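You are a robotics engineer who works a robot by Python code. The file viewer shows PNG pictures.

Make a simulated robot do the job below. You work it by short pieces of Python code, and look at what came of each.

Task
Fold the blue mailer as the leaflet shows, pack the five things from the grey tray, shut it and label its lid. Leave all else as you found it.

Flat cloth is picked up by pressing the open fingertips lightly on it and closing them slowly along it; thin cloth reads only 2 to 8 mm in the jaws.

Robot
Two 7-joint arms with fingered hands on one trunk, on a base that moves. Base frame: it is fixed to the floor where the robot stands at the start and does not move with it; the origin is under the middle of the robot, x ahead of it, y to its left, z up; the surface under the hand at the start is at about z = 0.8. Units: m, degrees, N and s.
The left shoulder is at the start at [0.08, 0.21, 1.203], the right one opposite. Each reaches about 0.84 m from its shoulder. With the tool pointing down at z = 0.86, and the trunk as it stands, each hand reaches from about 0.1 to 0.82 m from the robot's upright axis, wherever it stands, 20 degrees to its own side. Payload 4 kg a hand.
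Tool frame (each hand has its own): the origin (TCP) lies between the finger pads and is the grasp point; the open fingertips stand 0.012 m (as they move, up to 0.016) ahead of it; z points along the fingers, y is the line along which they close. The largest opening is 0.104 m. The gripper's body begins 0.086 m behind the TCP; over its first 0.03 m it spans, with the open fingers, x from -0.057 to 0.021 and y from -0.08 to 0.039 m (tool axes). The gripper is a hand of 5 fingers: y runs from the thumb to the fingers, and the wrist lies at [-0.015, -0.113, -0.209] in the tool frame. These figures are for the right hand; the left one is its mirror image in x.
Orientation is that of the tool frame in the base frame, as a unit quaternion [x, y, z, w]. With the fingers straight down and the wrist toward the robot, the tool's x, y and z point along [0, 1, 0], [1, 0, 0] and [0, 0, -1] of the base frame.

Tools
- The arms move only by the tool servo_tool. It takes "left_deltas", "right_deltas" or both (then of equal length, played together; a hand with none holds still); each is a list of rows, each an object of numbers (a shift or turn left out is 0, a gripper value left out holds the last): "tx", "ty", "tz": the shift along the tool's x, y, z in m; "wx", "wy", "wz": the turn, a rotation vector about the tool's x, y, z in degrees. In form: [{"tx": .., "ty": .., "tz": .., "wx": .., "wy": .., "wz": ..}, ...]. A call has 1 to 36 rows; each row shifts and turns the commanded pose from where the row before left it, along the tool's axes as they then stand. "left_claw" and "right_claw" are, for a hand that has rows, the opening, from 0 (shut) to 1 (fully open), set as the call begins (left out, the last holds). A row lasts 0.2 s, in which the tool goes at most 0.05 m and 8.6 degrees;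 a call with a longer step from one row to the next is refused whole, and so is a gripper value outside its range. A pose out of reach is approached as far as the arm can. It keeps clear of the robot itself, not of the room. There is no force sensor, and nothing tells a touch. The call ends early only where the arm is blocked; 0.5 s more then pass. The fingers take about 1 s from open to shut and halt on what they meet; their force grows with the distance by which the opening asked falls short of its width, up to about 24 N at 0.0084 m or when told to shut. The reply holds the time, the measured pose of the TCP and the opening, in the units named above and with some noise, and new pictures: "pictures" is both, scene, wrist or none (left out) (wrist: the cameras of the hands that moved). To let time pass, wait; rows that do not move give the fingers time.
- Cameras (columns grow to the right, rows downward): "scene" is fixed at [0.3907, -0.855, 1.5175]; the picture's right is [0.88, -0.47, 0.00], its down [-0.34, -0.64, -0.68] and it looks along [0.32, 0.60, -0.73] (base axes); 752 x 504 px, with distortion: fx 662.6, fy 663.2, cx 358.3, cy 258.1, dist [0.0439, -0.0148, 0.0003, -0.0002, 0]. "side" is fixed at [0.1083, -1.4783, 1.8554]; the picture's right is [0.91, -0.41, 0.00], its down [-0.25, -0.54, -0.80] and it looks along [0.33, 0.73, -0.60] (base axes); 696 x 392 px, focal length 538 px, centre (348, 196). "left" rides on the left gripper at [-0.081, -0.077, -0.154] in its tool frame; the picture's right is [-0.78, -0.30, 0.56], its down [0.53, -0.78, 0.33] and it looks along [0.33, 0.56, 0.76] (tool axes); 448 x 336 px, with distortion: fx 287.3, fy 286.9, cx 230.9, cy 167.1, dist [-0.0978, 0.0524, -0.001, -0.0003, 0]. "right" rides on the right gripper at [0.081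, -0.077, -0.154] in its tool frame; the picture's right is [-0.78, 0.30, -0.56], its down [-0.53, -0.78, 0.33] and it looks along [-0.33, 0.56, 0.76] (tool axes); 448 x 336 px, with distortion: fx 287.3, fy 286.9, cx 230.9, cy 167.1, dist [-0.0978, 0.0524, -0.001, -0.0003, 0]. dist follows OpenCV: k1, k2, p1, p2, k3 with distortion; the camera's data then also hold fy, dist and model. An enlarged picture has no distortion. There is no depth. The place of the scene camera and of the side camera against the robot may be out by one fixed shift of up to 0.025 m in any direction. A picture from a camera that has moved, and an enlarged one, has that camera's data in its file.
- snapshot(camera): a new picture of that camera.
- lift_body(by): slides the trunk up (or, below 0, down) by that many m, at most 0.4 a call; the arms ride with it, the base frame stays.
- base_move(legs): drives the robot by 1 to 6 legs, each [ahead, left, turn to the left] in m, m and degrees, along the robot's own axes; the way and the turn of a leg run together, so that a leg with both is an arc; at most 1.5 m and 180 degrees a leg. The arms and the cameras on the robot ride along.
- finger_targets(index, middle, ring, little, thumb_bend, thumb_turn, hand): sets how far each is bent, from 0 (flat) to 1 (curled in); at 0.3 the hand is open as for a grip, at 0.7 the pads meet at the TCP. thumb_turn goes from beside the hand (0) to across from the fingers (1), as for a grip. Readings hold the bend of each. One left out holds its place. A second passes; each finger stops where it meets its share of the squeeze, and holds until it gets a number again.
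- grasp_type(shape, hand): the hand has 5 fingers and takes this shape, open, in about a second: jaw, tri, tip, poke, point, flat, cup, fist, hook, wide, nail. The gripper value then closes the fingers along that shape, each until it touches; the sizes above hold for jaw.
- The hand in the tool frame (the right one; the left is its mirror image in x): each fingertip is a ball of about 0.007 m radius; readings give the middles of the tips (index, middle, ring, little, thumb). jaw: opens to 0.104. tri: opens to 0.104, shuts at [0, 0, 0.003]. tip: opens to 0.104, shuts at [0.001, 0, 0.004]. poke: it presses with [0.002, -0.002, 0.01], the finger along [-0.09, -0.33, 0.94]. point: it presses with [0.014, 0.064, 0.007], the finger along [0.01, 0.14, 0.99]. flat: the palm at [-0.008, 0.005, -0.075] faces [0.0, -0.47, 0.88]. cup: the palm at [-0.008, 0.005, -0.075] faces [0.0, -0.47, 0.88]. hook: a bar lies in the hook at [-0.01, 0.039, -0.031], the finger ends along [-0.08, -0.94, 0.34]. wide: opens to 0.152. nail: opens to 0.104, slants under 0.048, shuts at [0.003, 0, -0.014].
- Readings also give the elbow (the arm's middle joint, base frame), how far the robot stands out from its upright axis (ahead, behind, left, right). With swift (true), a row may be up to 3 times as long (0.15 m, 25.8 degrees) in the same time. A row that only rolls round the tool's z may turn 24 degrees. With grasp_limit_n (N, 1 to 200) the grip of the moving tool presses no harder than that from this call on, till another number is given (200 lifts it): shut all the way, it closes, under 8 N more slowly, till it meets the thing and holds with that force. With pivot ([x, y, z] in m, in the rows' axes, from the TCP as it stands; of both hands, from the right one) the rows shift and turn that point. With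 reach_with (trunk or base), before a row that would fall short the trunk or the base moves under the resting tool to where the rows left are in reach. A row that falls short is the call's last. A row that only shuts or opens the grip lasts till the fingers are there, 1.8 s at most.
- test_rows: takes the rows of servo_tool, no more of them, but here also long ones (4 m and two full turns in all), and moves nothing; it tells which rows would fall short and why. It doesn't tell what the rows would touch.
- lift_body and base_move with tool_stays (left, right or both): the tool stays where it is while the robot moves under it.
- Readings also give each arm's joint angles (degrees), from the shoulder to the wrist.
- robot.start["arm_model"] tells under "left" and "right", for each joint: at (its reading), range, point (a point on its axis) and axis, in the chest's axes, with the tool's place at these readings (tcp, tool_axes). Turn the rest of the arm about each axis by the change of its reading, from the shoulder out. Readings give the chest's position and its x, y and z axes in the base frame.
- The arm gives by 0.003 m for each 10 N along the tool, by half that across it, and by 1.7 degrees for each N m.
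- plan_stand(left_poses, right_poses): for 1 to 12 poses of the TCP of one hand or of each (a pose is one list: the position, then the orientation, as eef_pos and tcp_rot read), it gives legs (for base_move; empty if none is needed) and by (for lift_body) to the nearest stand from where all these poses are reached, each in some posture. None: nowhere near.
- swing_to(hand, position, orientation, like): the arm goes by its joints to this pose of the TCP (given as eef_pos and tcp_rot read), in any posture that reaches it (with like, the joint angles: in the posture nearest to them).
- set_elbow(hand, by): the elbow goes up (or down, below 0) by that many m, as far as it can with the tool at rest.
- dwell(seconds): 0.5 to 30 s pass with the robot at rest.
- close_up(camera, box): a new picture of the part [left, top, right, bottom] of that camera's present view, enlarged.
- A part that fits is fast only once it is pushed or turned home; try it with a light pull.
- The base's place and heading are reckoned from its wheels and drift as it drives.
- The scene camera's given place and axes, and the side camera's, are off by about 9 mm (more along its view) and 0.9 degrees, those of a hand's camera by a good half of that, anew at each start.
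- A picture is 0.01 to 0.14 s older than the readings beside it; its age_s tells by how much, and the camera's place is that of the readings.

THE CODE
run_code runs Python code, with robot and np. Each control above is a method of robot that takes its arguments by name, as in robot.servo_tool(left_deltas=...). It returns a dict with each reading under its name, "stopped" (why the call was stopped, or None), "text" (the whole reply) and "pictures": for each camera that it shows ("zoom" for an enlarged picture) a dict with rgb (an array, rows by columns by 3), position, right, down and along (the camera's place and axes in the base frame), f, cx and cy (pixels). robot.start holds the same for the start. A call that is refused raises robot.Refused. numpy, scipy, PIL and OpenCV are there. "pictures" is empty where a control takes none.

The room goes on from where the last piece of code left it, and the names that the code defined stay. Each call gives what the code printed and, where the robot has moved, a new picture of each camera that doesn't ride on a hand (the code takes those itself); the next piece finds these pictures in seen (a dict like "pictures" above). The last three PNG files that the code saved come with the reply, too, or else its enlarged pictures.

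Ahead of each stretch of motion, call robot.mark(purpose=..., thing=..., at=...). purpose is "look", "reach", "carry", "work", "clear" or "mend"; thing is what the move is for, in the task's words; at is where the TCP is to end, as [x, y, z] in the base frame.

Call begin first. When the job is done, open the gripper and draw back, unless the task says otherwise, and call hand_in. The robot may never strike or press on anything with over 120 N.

Request:
begin()

```text
The code runs in /workdir/runs/start0.
t: 0.0
left_eef_pos: [0.4027, 0.1454, 0.9701]
left_tcp_rot: [0.707, 0.707, 0.0, -0.001]
left_opening: 0.1037
left_shape: jaw
left_bend: [0.3, 0.3, 0.3, 0.3, 0.3, 0.97]
left_fingertips: [[-0.0062, 0.0579, 0.0035], [0.0107, 0.0593, 0.0035], [0.0285, 0.0602, -0.0006], [0.0433, 0.0578, -0.0187], [0.0, -0.0594, 0.0024]]
left_joint angles: [-6.4, 18.5, -7.8, 130.7, -6.8, -112.8, 9.9]
left_elbow: [0.1545, 0.2028, 0.9113]
right_eef_pos: [0.4936, -0.2911, 0.9793]
right_tcp_rot: [0.707, 0.707, 0.0, -0.002]
right_opening: 0.1037
right_shape: jaw
right_bend: [0.3, 0.3, 0.3, 0.3, 0.3, 0.97]
right_fingertips: [[0.006, 0.0574, 0.0033], [-0.0108, 0.0587, 0.0044], [-0.0273, 0.0597, 0.0003], [-0.0436, 0.0573, -0.0195], [0.0, -0.0592, 0.0021]]
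right_joint angles: [5.9, 33.7, 14.6, 109.6, 4.5, -107.3, -18.0]
right_elbow: [0.227, -0.2228, 0.9432]
trunk travel left (down, up): [-0.578, 0.262]
robot x, y, heading: [0.0024, -0.0026, 0.0]
stands out: [0.57, 0.27, 0.281, 0.354]
chest position: [0.0019, -0.0006, 1.2043]
chest axes: [[1.0, 0.0, -0.0022], [0.0, 1.0, 0.0003], [0.0022, -0.0003, 1.0]]
at 0 s; pictures: scene, side
```

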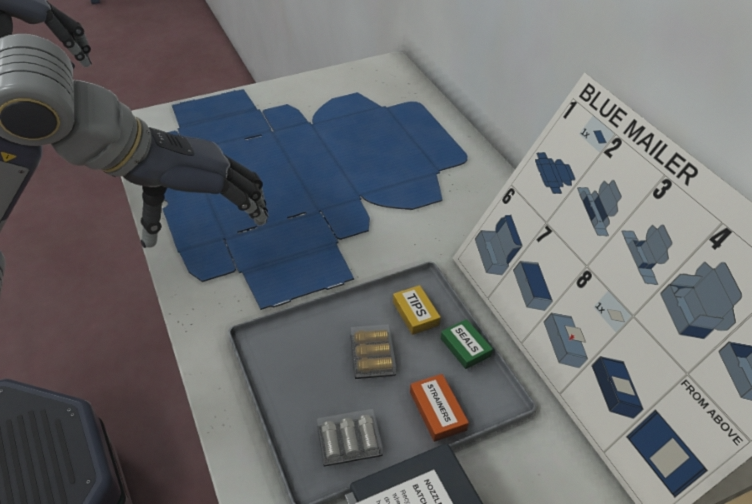

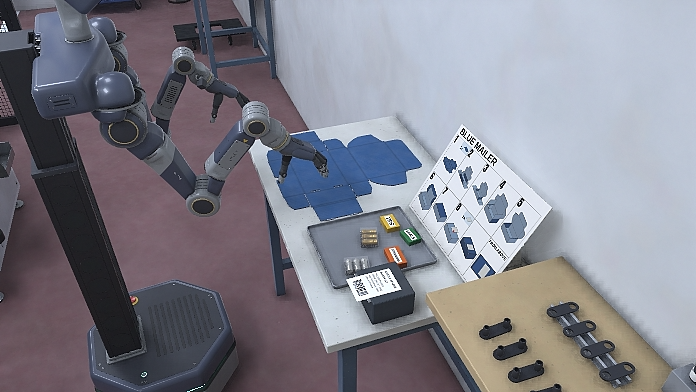

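```python
import numpy as np
from PIL import Image
print(robot.start.keys())
for k,v in robot.start['pictures'].items():
    print(k,{a:b for a,b in v.items() if a!='rgb'})
r=robot.close_up(camera='side',box=[400,115,560,290]); Image.fromarray(r['pictures']['zoom']['rgb']).save('a.png'); print(r['text'])
r=robot.close_up(camera='scene',box=[450,60,752,330]); Image.fromarray(r['pictures']['zoom']['rgb']).save('b.png')
r=robot.close_up(camera='scene',box=[480,250,752,504]); Image.fromarray(r['pictures']['zoom']['rgb']).save('c.png')
print({a:b for a,b in r['pictures']['zoom'].items() if a!='rgb'}, r['pictures']['zoom']['rgb'].shape)
```

```text
dict_keys(['stopped', 'text', 't', 'left_eef_pos', 'left_tcp_rot', 'left_opening', 'left_shape', 'left_bend', 'left_fingertips', 'left_joint angles', 'left_elbow', 'right_eef_pos', 'right_tcp_rot', 'right_opening', 'right_shape', 'right_bend', 'right_fingertips', 'right_joint angles', 'right_elbow', 'trunk travel left (down, up)', 'robot x, y, heading', 'stands out', 'chest position', 'chest axes', 'pictures', 'arm_model'])
scene {'position': array([ 0.3907, -0.855 ,  1.5175]), 'right': array([ 0.8812, -0.4728,  0.    ]), 'down': array([-0.3449, -0.6427, -0.6841]), 'along': array([ 0.3234,  0.6028, -0.7294]), 'f': 662.6, 'cx': 358.3, 'cy': 258.1, 'fy': 663.2, 'dist': array([ 0.0439, -0.0148,  0.0003, -0.0002,  0.    ]), 'model': 'radial', 'age_s': 0.028}
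right {'position': array([ 0.4171, -0.2102,  1.135 ]), 'right': array([ 0.2979, -0.7755,  0.5567]), 'down': array([-0.7765, -0.5361, -0.3313]), 'along': array([ 0.5554, -0.3336, -0.7618]), 'f': 287.3, 'cx': 230.9, 'cy': 167.1, 'fy': 286.9, 'dist': array([-0.0978,  0.0524, -0.001 , -0.0003,  0.    ]), 'model': 'radial', 'age_s': 0.031}
left {'position': array([0.3253, 0.0642, 1.1232]), 'right': array([-0.2961, -0.7759, -0.5571]), 'down': array([-0.7774,  0.5346, -0.3316]), 'along': array([ 0.5552,  0.3349, -0.7614]), 'f': 287.3, 'cx': 230.9, 'cy': 167.1, 'fy': 286.9, 'dist': array([-0.0978,  0.0524, -0.001 , -0.0003,  0.    ]), 'model': 'radial', 'age_s': 0.055}
side {'position': array([ 0.1083, -1.4783,  1.8554]), 'right': array([ 0.91  , -0.4146,  0.    ]), 'down': array([-0.2479, -0.544 , -0.8016]), 'along': array([ 0.3324,  0.7295, -0.5978]), 'f': 538.5, 'cx': 348.0, 'cy': 196.0, 'age_s': 0.028}
2.24 times; it has an f, cx and cy of its own
{'position': array([ 0.3907, -0.855 ,  1.5175]), 'right': array([ 0.8812, -0.4728,  0.    ]), 'down': array([-0.3449, -0.6427, -0.6841]), 'along': array([ 0.3234,  0.6028, -0.7294]), 'f': 1324.0, 'cx': -31.1, 'cy': 16.0, 'age_s': 0.028} (503, 752, 3)
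at 0 s; pictures: a.png, b.png, c.png
```

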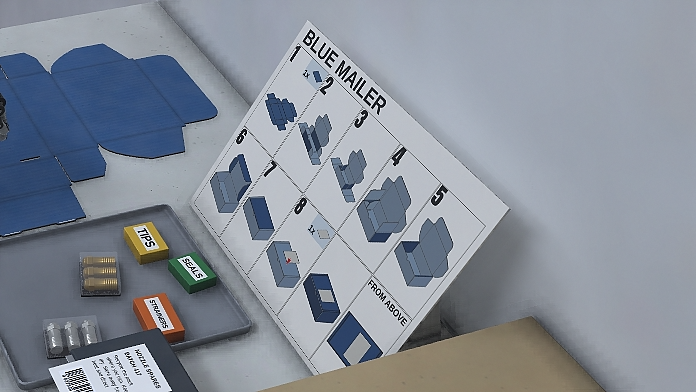

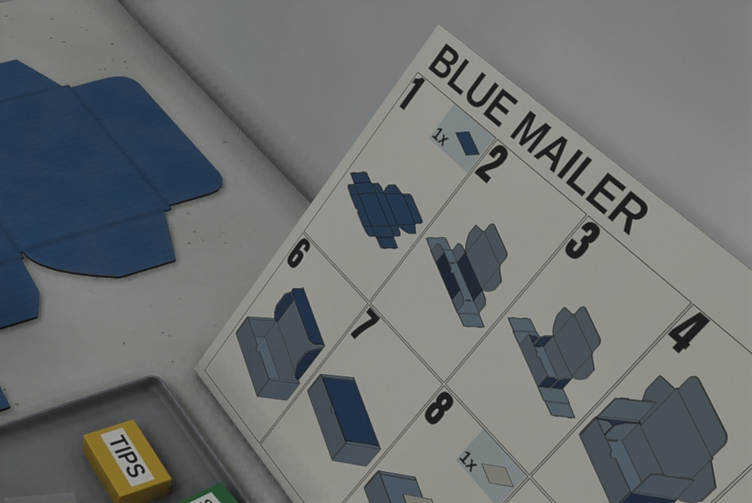

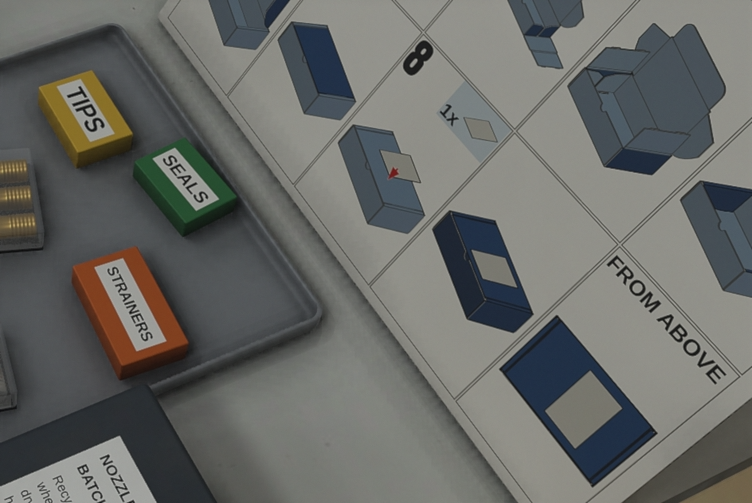

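```python
import cv2
def cam(p): return {a:b for a,b in p.items() if a!='rgb'}
def proj(p,P):
    P=np.atleast_2d(np.array(P,float)); d=P-p['position']
    x=d@p['right']/(d@p['along']); y=d@p['down']/(d@p['along'])
    if 'dist' in p and p['dist'] is not None:
        k1,k2,p1,p2,k3=p['dist']; r2=x*x+y*y; s=1+k1*r2+k2*r2*r2+k3*r2**3
        x,y=x*s+2*p1*x*y+p2*(r2+2*x*x), y*s+p1*(r2+2*y*y)+2*p2*x*y
    return np.stack([p['f']*x+p['cx'],p.get('fy',p['f'])*y+p['cy']],-1)
def ray(p,uv):
    uv=np.atleast_2d(np.array(uv,float))
    K=np.array([[p['f'],0,p['cx']],[0,p.get('fy',p['f']),p['cy']],[0,0,1]])
    dist=np.array(p['dist']) if 'dist' in p and p['dist'] is not None else np.zeros(5)
    n=cv2.undistortPoints(uv.reshape(-1,1,2),K,dist).reshape(-1,2)
    d=n[:,:1]*p['right']+n[:,1:]*p['down']+p['along']
    return d/np.linalg.norm(d,axis=1,keepdims=True)
def onz(p,uv,z):
    d=ray(p,uv); t=(z-p['position'][2])/d[:,2]
    return p['position']+d*t[:,None]
def tri(ps,uvs):
    A=np.zeros((3,3));b=np.zeros(3)
    ds=[]
    for p,uv in zip(ps,uvs):
        d=ray(p,uv)[0]; M=np.eye(3)-np.outer(d,d); A+=M; b+=M@p['position']; ds.append((M,p['position']))
    X=np.linalg.solve(A,b)
    return X,[float(np.linalg.norm(M@(X-o))) for M,o in ds]
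def zoom(c,box): return robot.close_up(camera=c,box=[int(b) for b in box])['pictures']['zoom']
def save(p,n,s=1):
    im=Image.fromarray(p['rgb'] if isinstance(p,dict) else p)
    if s!=1: im=im.resize((int(im.width*s),int(im.height*s)),Image.LANCZOS)
    im.save(n)
S0=robot.start['pictures']
def mosaic(c,box,tile,homog):
    pass
# leaflet corners in side view (original px): from a.png
za=zoom('side',[400,115,560,290])
print(cam(za))
cs=np.array([[307,20],[510,209],[335,385],[191,203]],float)
zb=zoom('scene',[450,60,752,330])
print(tri([za,zb],[[307,20],[439,25]]))
print(tri([za,zb],[[191,203],[196,371]]))
save(S0['right'],'a.png',2); save(S0['left'],'b.png',2)
save(zoom('scene',[150,70,480,320]),'c.png',1.5)
```

```text
{'position': array([ 0.1083, -1.4783,  1.8554]), 'right': array([ 0.91  , -0.4146,  0.    ]), 'down': array([-0.2479, -0.544 , -0.8016]), 'along': array([ 0.3324,  0.7295, -0.5978]), 'f': 1206.3, 'cx': 52.3, 'cy': 181.4, 'age_s': 0.028}
(array([ 1.01348348, -0.31710258,  1.05413625]), [0.0041051322931525275, 0.004105132293152187])
(array([ 0.82716647, -0.34741891,  0.82377557]), [0.00869460571363909, 0.00869460571363922])
at 0 s; pictures: a.png, b.png, c.png
```

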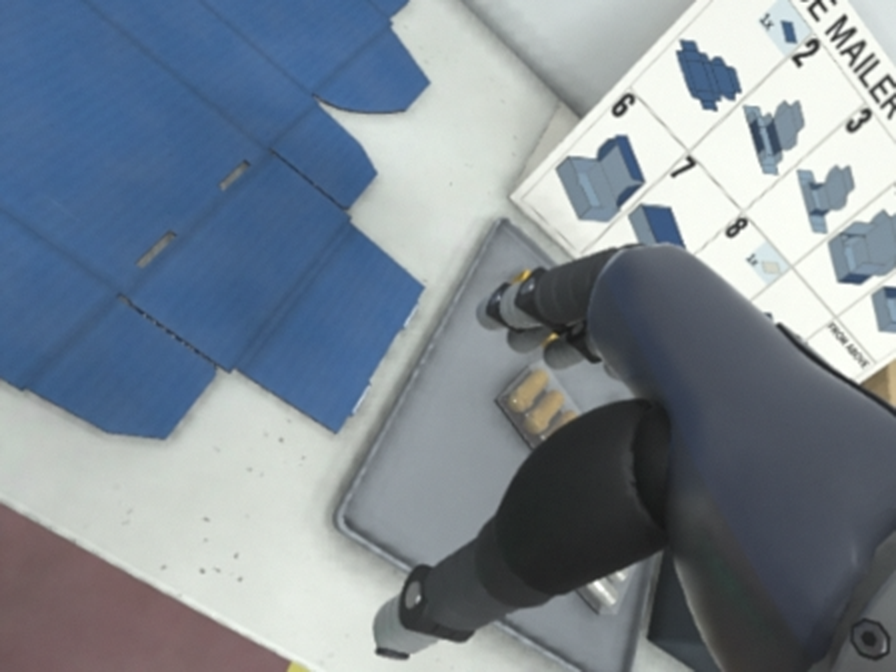

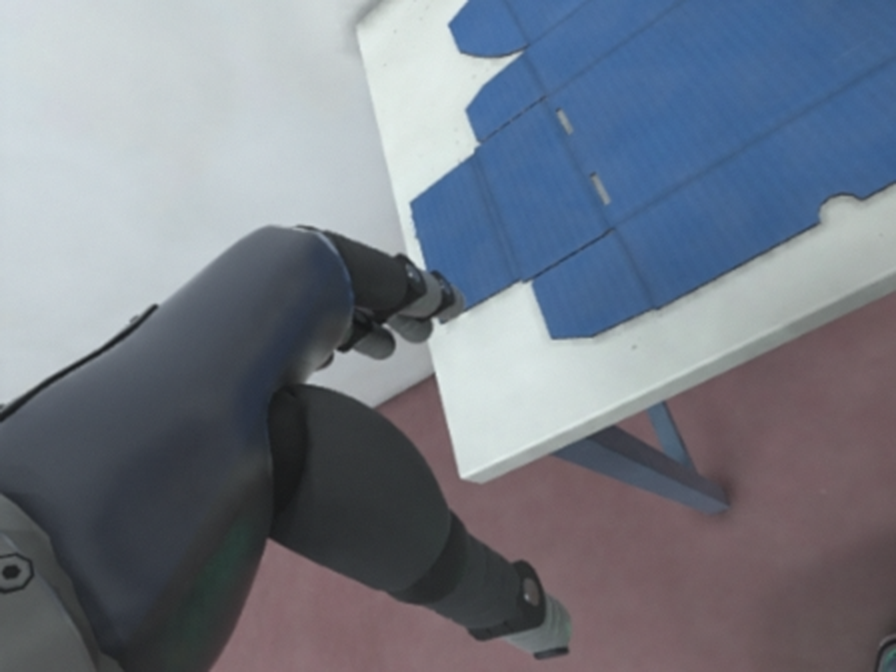

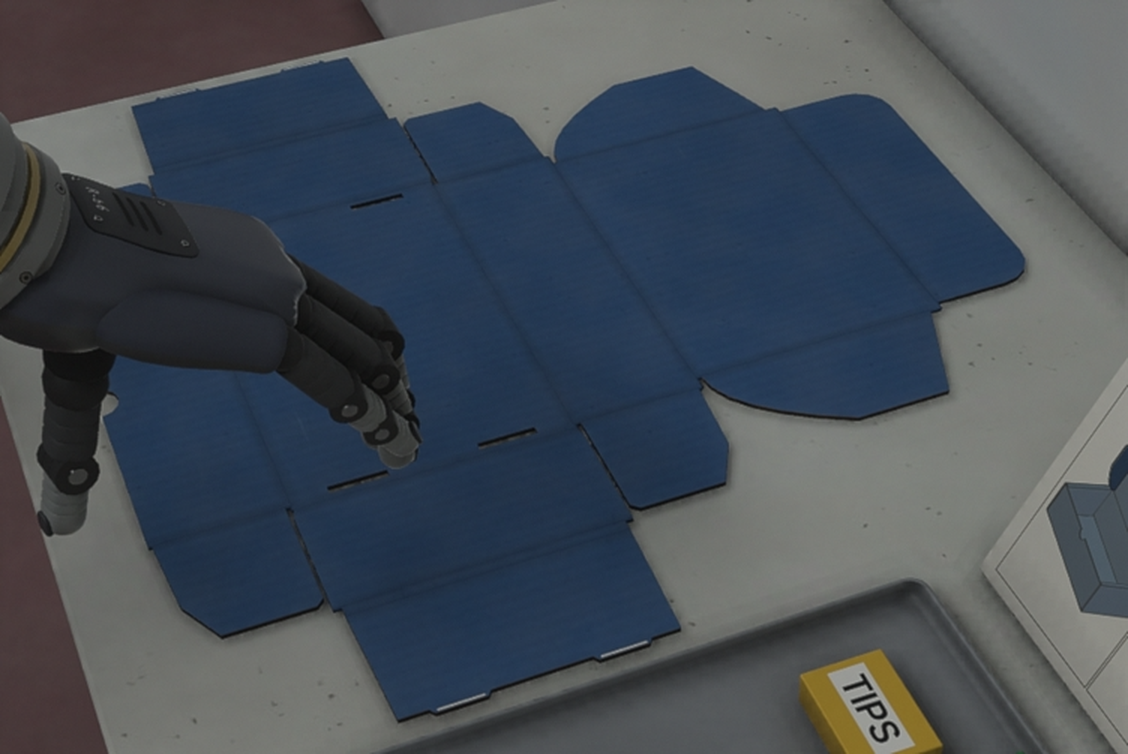

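```python
def tiles(c,box,tw,th):
    out=[]
    x=box[0]
    while x<box[2]:
        y=box[1]
        while y<box[3]:
            W,H=(752,504) if c=='scene' else ((696,392) if c=='side' else (448,336))
            x0=min(x,W-tw); y0=min(y,H-th)
            out.append(zoom(c,[x0,y0,x0+tw,y0+th])); y+=int(th*0.85)
        x+=int(tw*0.85)
    return out
def render(ps,O,U,V,W,H):
    uu,vv=np.meshgrid(np.arange(W),np.arange(H))
    P=np.array(O)+uu[...,None]*np.array(U)+vv[...,None]*np.array(V)
    out=np.zeros((H,W,3),np.uint8); best=np.zeros((H,W))
    for p in ps:
        q=proj(p,P.reshape(-1,3)).reshape(H,W,2).astype(np.float32)
        h,w=p['rgb'].shape[:2]
        m=np.minimum(np.minimum(q[...,0],w-1-q[...,0]),np.minimum(q[...,1],h-1-q[...,1]))
        m[((P-p['position'])@p['along'])<0.01]=-1
        im=cv2.remap(p['rgb'],q[...,0],q[...,1],cv2.INTER_CUBIC)
        s=m>best; out[s]=im[s]; best[s]=m[s]
    return out
TL=np.array([1.0135,-0.317,1.054]); BL=np.array([0.827,-0.347,0.824])
ts=tiles('side',[400,115,560,290],116,65)
# plane from rays: TR at same z as TL
TR=onz(za,[510,209],1.054)[0]; print(TR)
TLs=onz(za,[307,20],1.054)[0]; BLs=onz(za,[191,203],0.824)[0]
print(TLs,BLs)
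U=(TR-TLs); V=(BLs-TLs)
im=render(ts,TLs-0.02*U-0.02*V,U/1400,V/1000,1460,1060); save(im,'a.png')
tsc=tiles('scene',[450,60,752,504],126,84)
TLs2=onz(zb,[439,25],1.054)[0]; BLs2=onz(zb,[196,371],0.824)[0]
V=BLs2-TLs2
im=render(tsc,TLs2-0.02*U-0.02*V,U/1800,V/1300,1860,1360); im=np.clip(im*1.6,0,255).astype(np.uint8); save(im,'b.png')
```

```text
[ 0.98236108 -0.75025383  1.054     ]
[ 1.01941707 -0.31063022  1.054     ] [ 0.83716306 -0.34591702  0.824     ]
at 0 s; pictures: a.png, b.png
```

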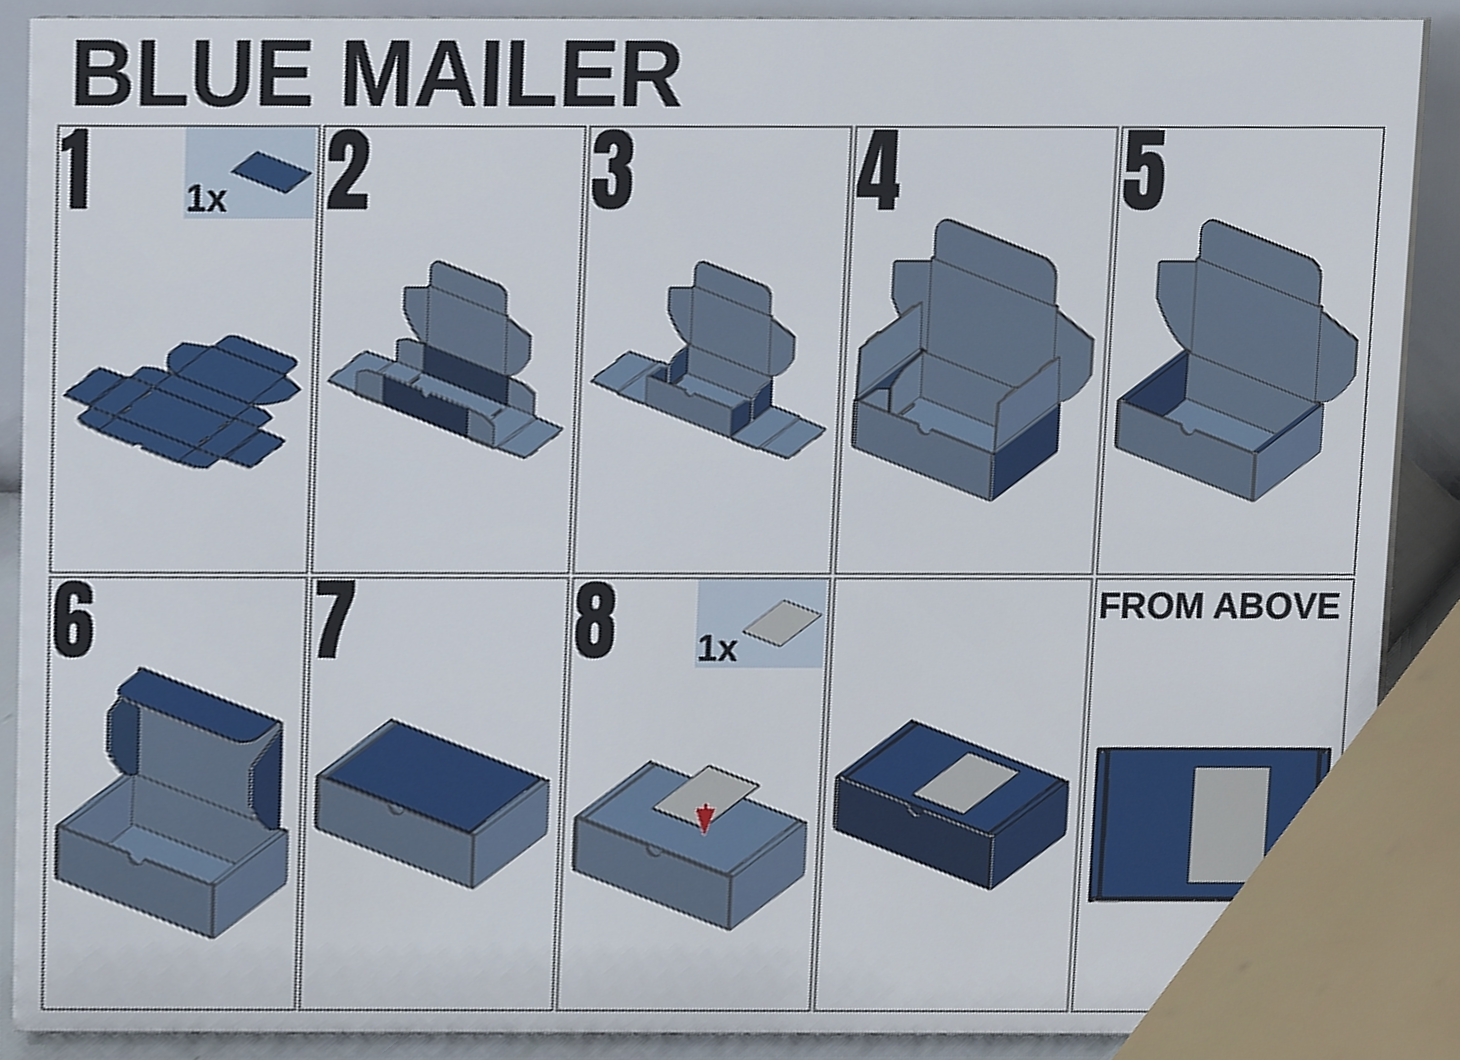

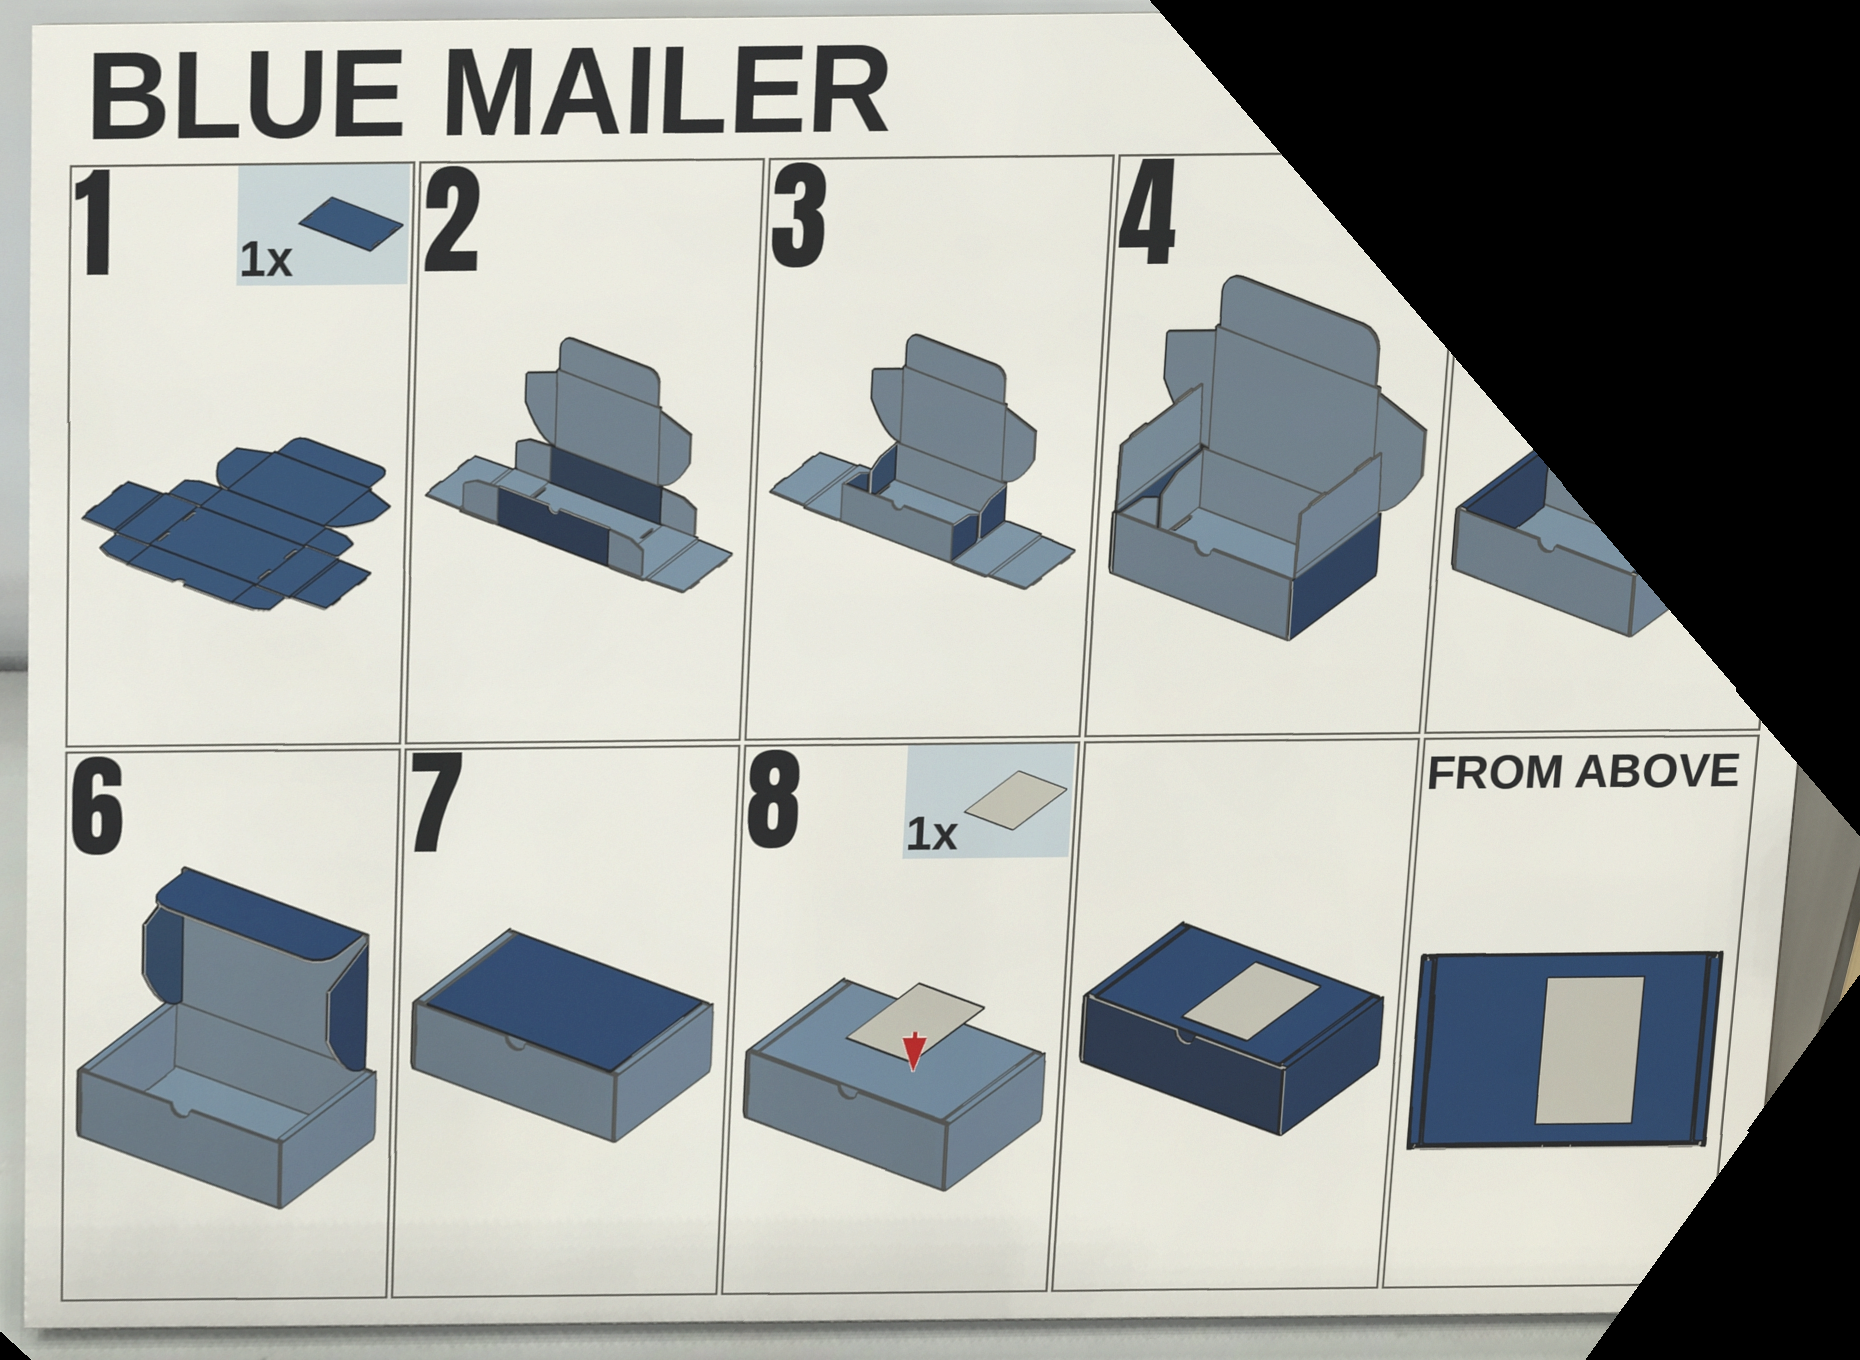

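```python
from PIL import ImageDraw
def ortho(ps,x0,x1,y0,y1,z,res=0.0005,grid=0.05,gain=1.0):
    W=int((y1-y0)/res);H=int((x1-x0)/res)
    im=render(ps,[x1,y1,z],[0,-res,0],[-res,0,0],W,H)
    im=np.clip(im*gain,0,255).astype(np.uint8)
    I=Image.fromarray(im); d=ImageDraw.Draw(I,'RGBA')
    if grid:
        for x in np.arange(np.ceil(x0/grid)*grid,x1,grid):
            v=(x1-x)/res; d.line([0,v,W,v],fill=(255,255,0,70)); d.text((2,v),'%.2f'%x,fill=(255,0,0,255))
        for y in np.arange(np.ceil(y0/grid)*grid,y1,grid):
            u=(y1-y)/res; d.line([u,0,u,H],fill=(255,255,0,70)); d.text((u+2,2),'%.2f'%y,fill=(255,0,0,255))
    return np.array(I)
tsc=tiles('scene',[100,40,620,504],188,126)
save(ortho(tsc,0.35,1.0,-0.75,0.35,0.8,0.0007,gain=1.6),'a.png')
tsd=tiles('side',[240,110,450,340],116,65)
save(ortho(tsd,0.35,1.0,-0.85,0.35,0.8,0.0007),'b.png')
tl=tiles('left',[0,0,448,336],150,112); tr=tiles('right',[0,0,448,336],150,112)
a=ortho(tl,0.35,1.0,-0.05,0.4,0.8,0.0007); b=ortho(tr,0.35,1.0,-0.6,0.0,0.8,0.0007)
save(np.concatenate([a,b],1),'c.png')
```

```text
at 0 s; pictures: a.png, b.png, c.png
```

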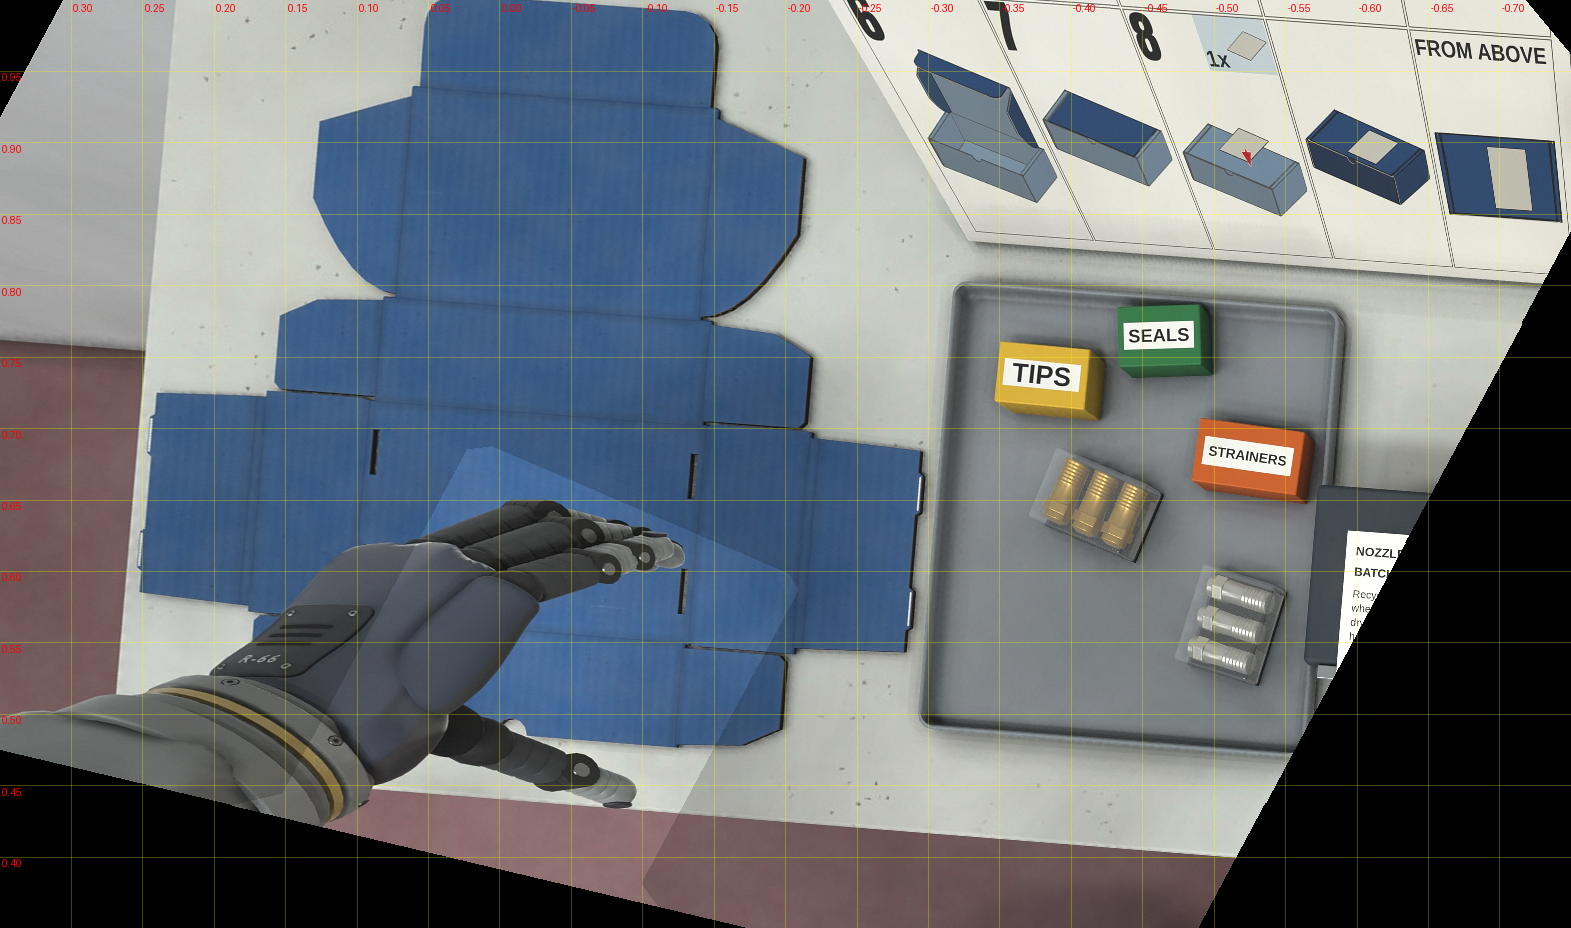

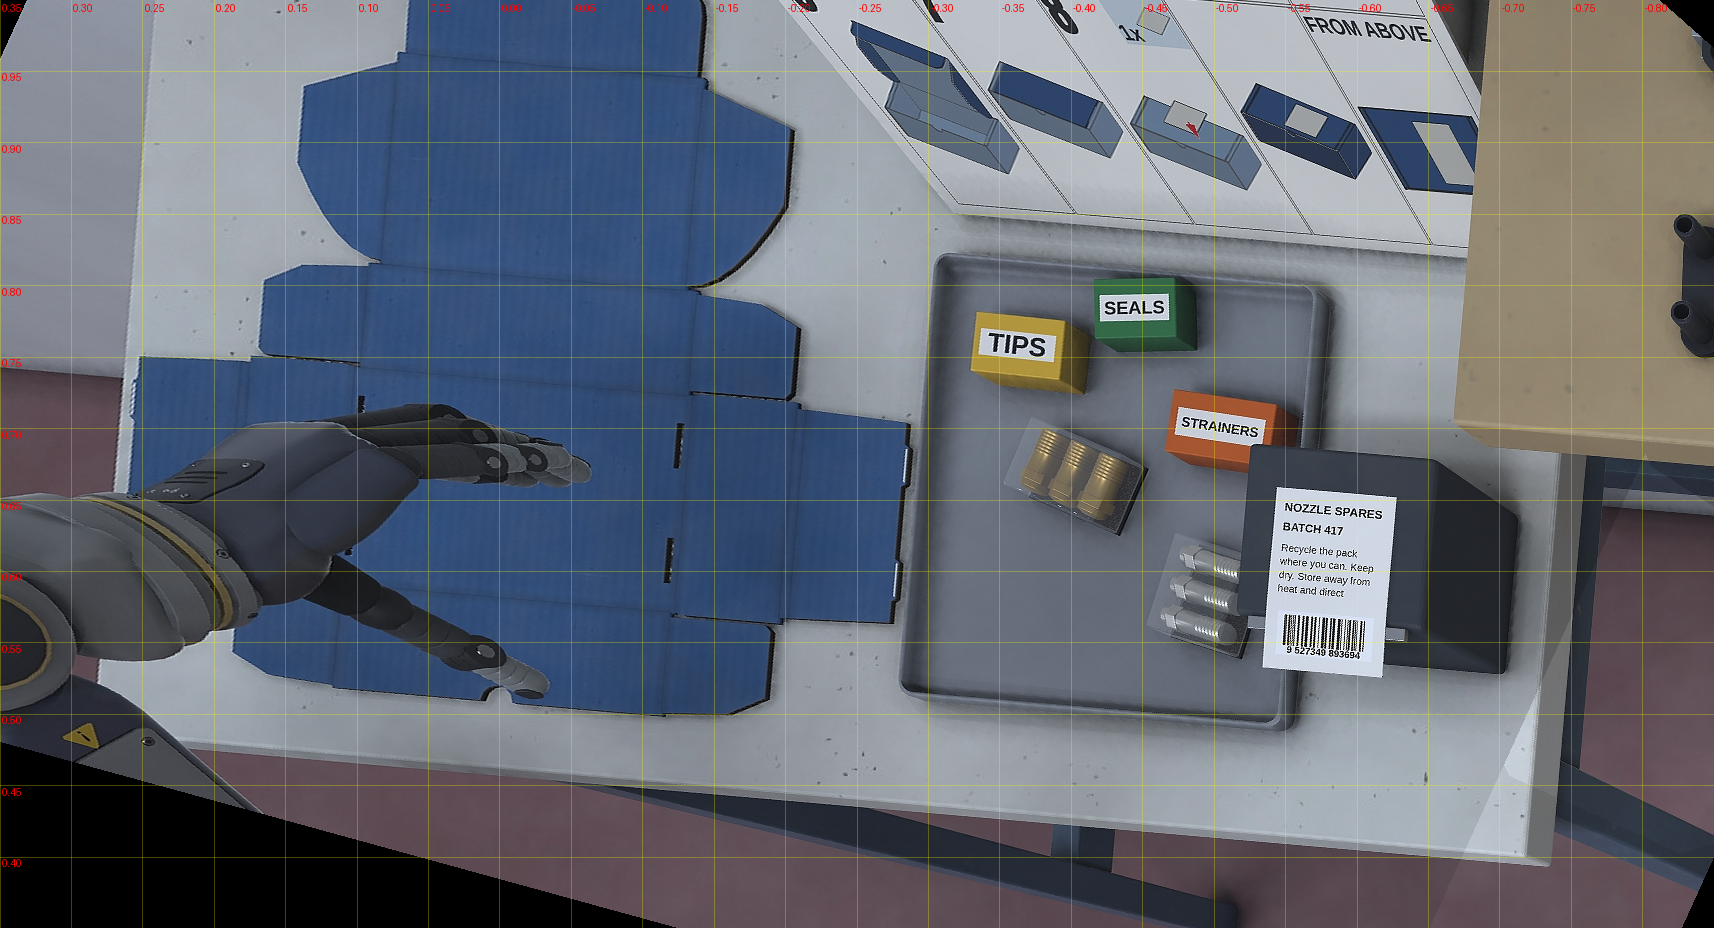

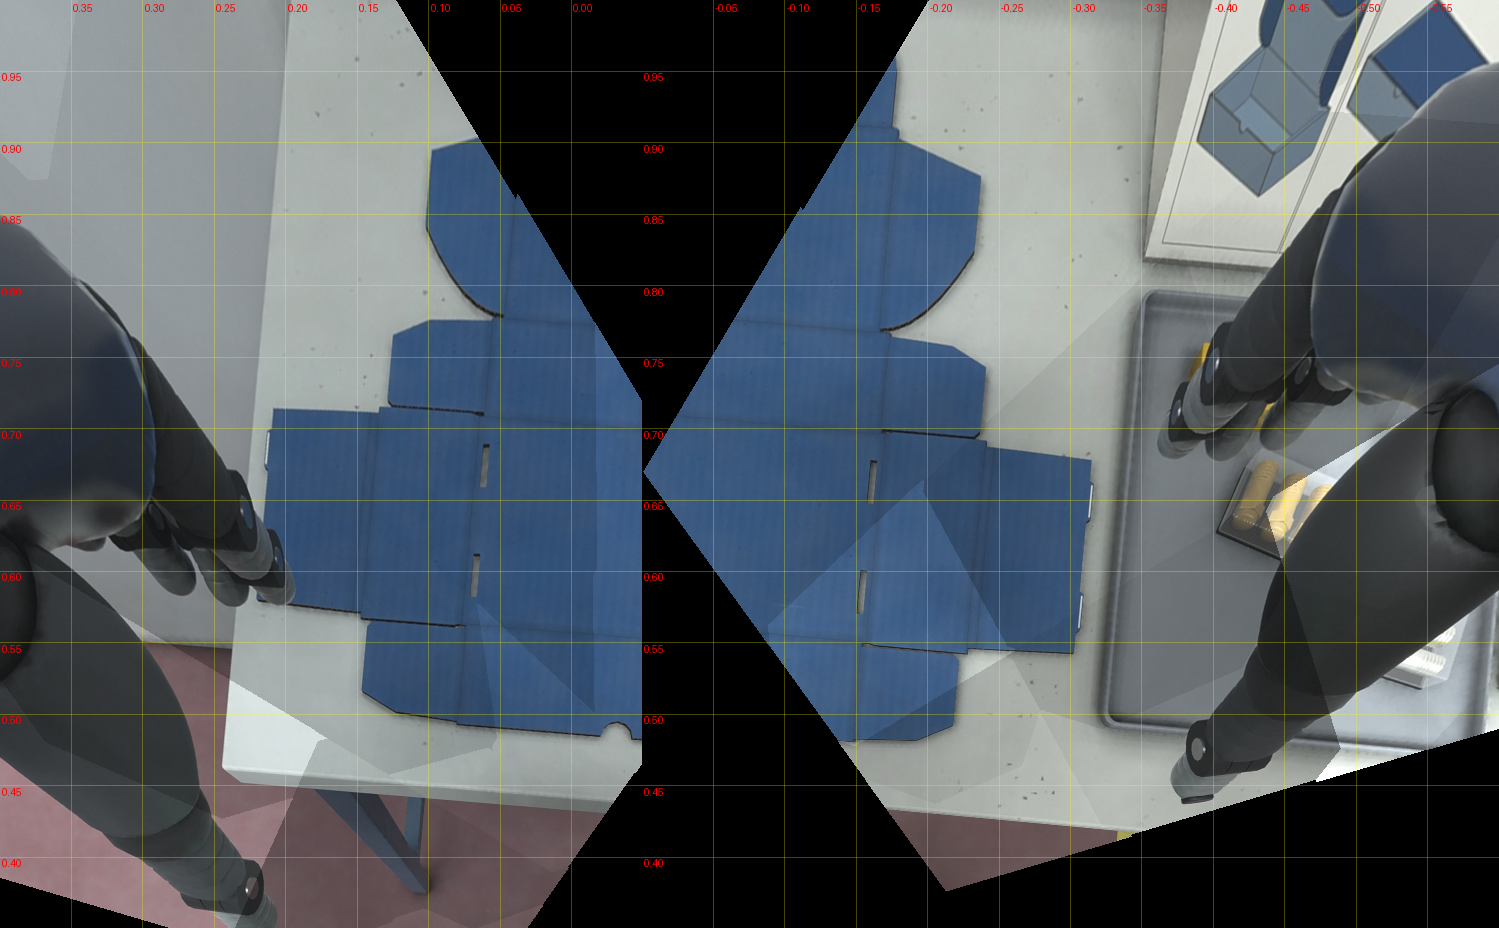

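```python
def grid(ims,cols,s=1):
    ims=[i['rgb'] if isinstance(i,dict) else i for i in ims]
    h=max(i.shape[0] for i in ims); w=max(i.shape[1] for i in ims)
    rows=(len(ims)+cols-1)//cols
    out=np.zeros((rows*h,cols*w,3),np.uint8)
    for k,i in enumerate(ims): out[(k//cols)*h:(k//cols)*h+i.shape[0],(k%cols)*w:(k%cols)*w+i.shape[1]]=i
    return out
def gain(p,g): return np.clip((p['rgb'] if isinstance(p,dict) else p)*float(g),0,255).astype(np.uint8)
Z1=zoom('scene',[100,180,226,264]);Z2=zoom('scene',[200,165,326,249]);Z3=zoom('scene',[245,250,371,334]);Z4=zoom('scene',[350,140,476,224])
save(gain(grid([Z1,Z2,Z3,Z4],2),1.7),'a.png')
Z5=zoom('side',[320,255,436,330]);Z6=zoom('side',[250,135,366,200]);Z7=zoom('side',[160,70,276,135]);Z8=zoom('side',[150,200,450,392])
save(grid([Z5,Z6,Z7,Z8],2),'b.png')
Z9=zoom('right',[170,270,260,336]);Z10=zoom('right',[220,120,310,187]);Z11=zoom('right',[150,130,250,230]);Z12=zoom('left',[220,270,310,336]);Z13=zoom('left',[170,120,260,187]);Z14=zoom('left',[360,70,448,137])
save(grid([Z9,Z10,Z11,Z12,Z13,Z14],3),'c.png')
print(robot.start['arm_model'])
```

```text
{'left': {'at': [-6.37, 18.49, -7.77, 130.74, -6.78, -112.84, 9.86], 'range': [[-107.0, 107.0], [-66.0, 124.0], [-147.0, 147.0], [2.0, 147.0], [-164.0, 164.0], [-115.0, 115.0], [-172.0, 172.0]], 'point': [[0.0772, 0.2104, 0.0702], [0.0774, 0.2104, 0.0002], [0.1059, 0.2072, -0.0851], [0.1542, 0.2045, -0.2904], [0.1843, 0.193, -0.1978], [0.284, 0.1609, -0.0227], [0.3263, 0.1609, -0.0785]], 'axis': [[-0.0022, 0.0003, 1.0], [-0.1109, -0.9938, 0.0001], [-0.3173, 0.0355, 0.9477], [-0.2372, -0.9705, -0.0431], [-0.4886, 0.1575, -0.8582], [-0.1364, -0.9853, -0.1032], [-0.6045, 0.0003, 0.7966]], 'slides': [False, False, False, False, False, False, False], 'tcp': [0.3982, 0.1458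, -0.2316], 'tool_axes': [[0.0, 1.0, -0.0003], [1.0, 0.0, 0.0034], [0.0034, -0.0003, -1.0]]}, 'right': {'at': [5.93, 33.67, 14.63, 109.59, 4.49, -107.31, -18.01], 'range': [[-107.0, 107.0], [-66.0, 124.0], [-147.0, 147.0], [2.0, 147.0], [-164.0, 164.0], [-115.0, 115.0], [-172.0, 172.0]], 'point': [[0.0772, -0.2096, 0.0703], [0.0774, -0.2096, 0.0003], [0.1272, -0.2148, -0.0745], [0.2279, -0.2202, -0.2597], [0.2644, -0.2453, -0.1723], [0.3753, -0.3056, -0.012], [0.4176, -0.3056, -0.0677]], 'axis': [[0.0022, -0.0003, -1.0], [-0.1034, -0.9946, 0.0001], [0.5533, -0.0576, -0.831], [-0.3087, -0.9407, -0.1404], [0.5434, -0.2956, 0.7857], [-0.2466, -0.9509, -0.1872], [0.6044, 0.0001, -0.7967]], 'slides': [False, False, False, False, False, False, False], 'tcp': [0.4894, -0.2905, -0.2208], 'tool_axes': [[0.0003, 1.0, 0.0003], [1.0, -0.0003, 0.0032], [0.0032, 0.0003, -1.0]]}}
at 0 s; pictures: a.png, b.png, c.png
```

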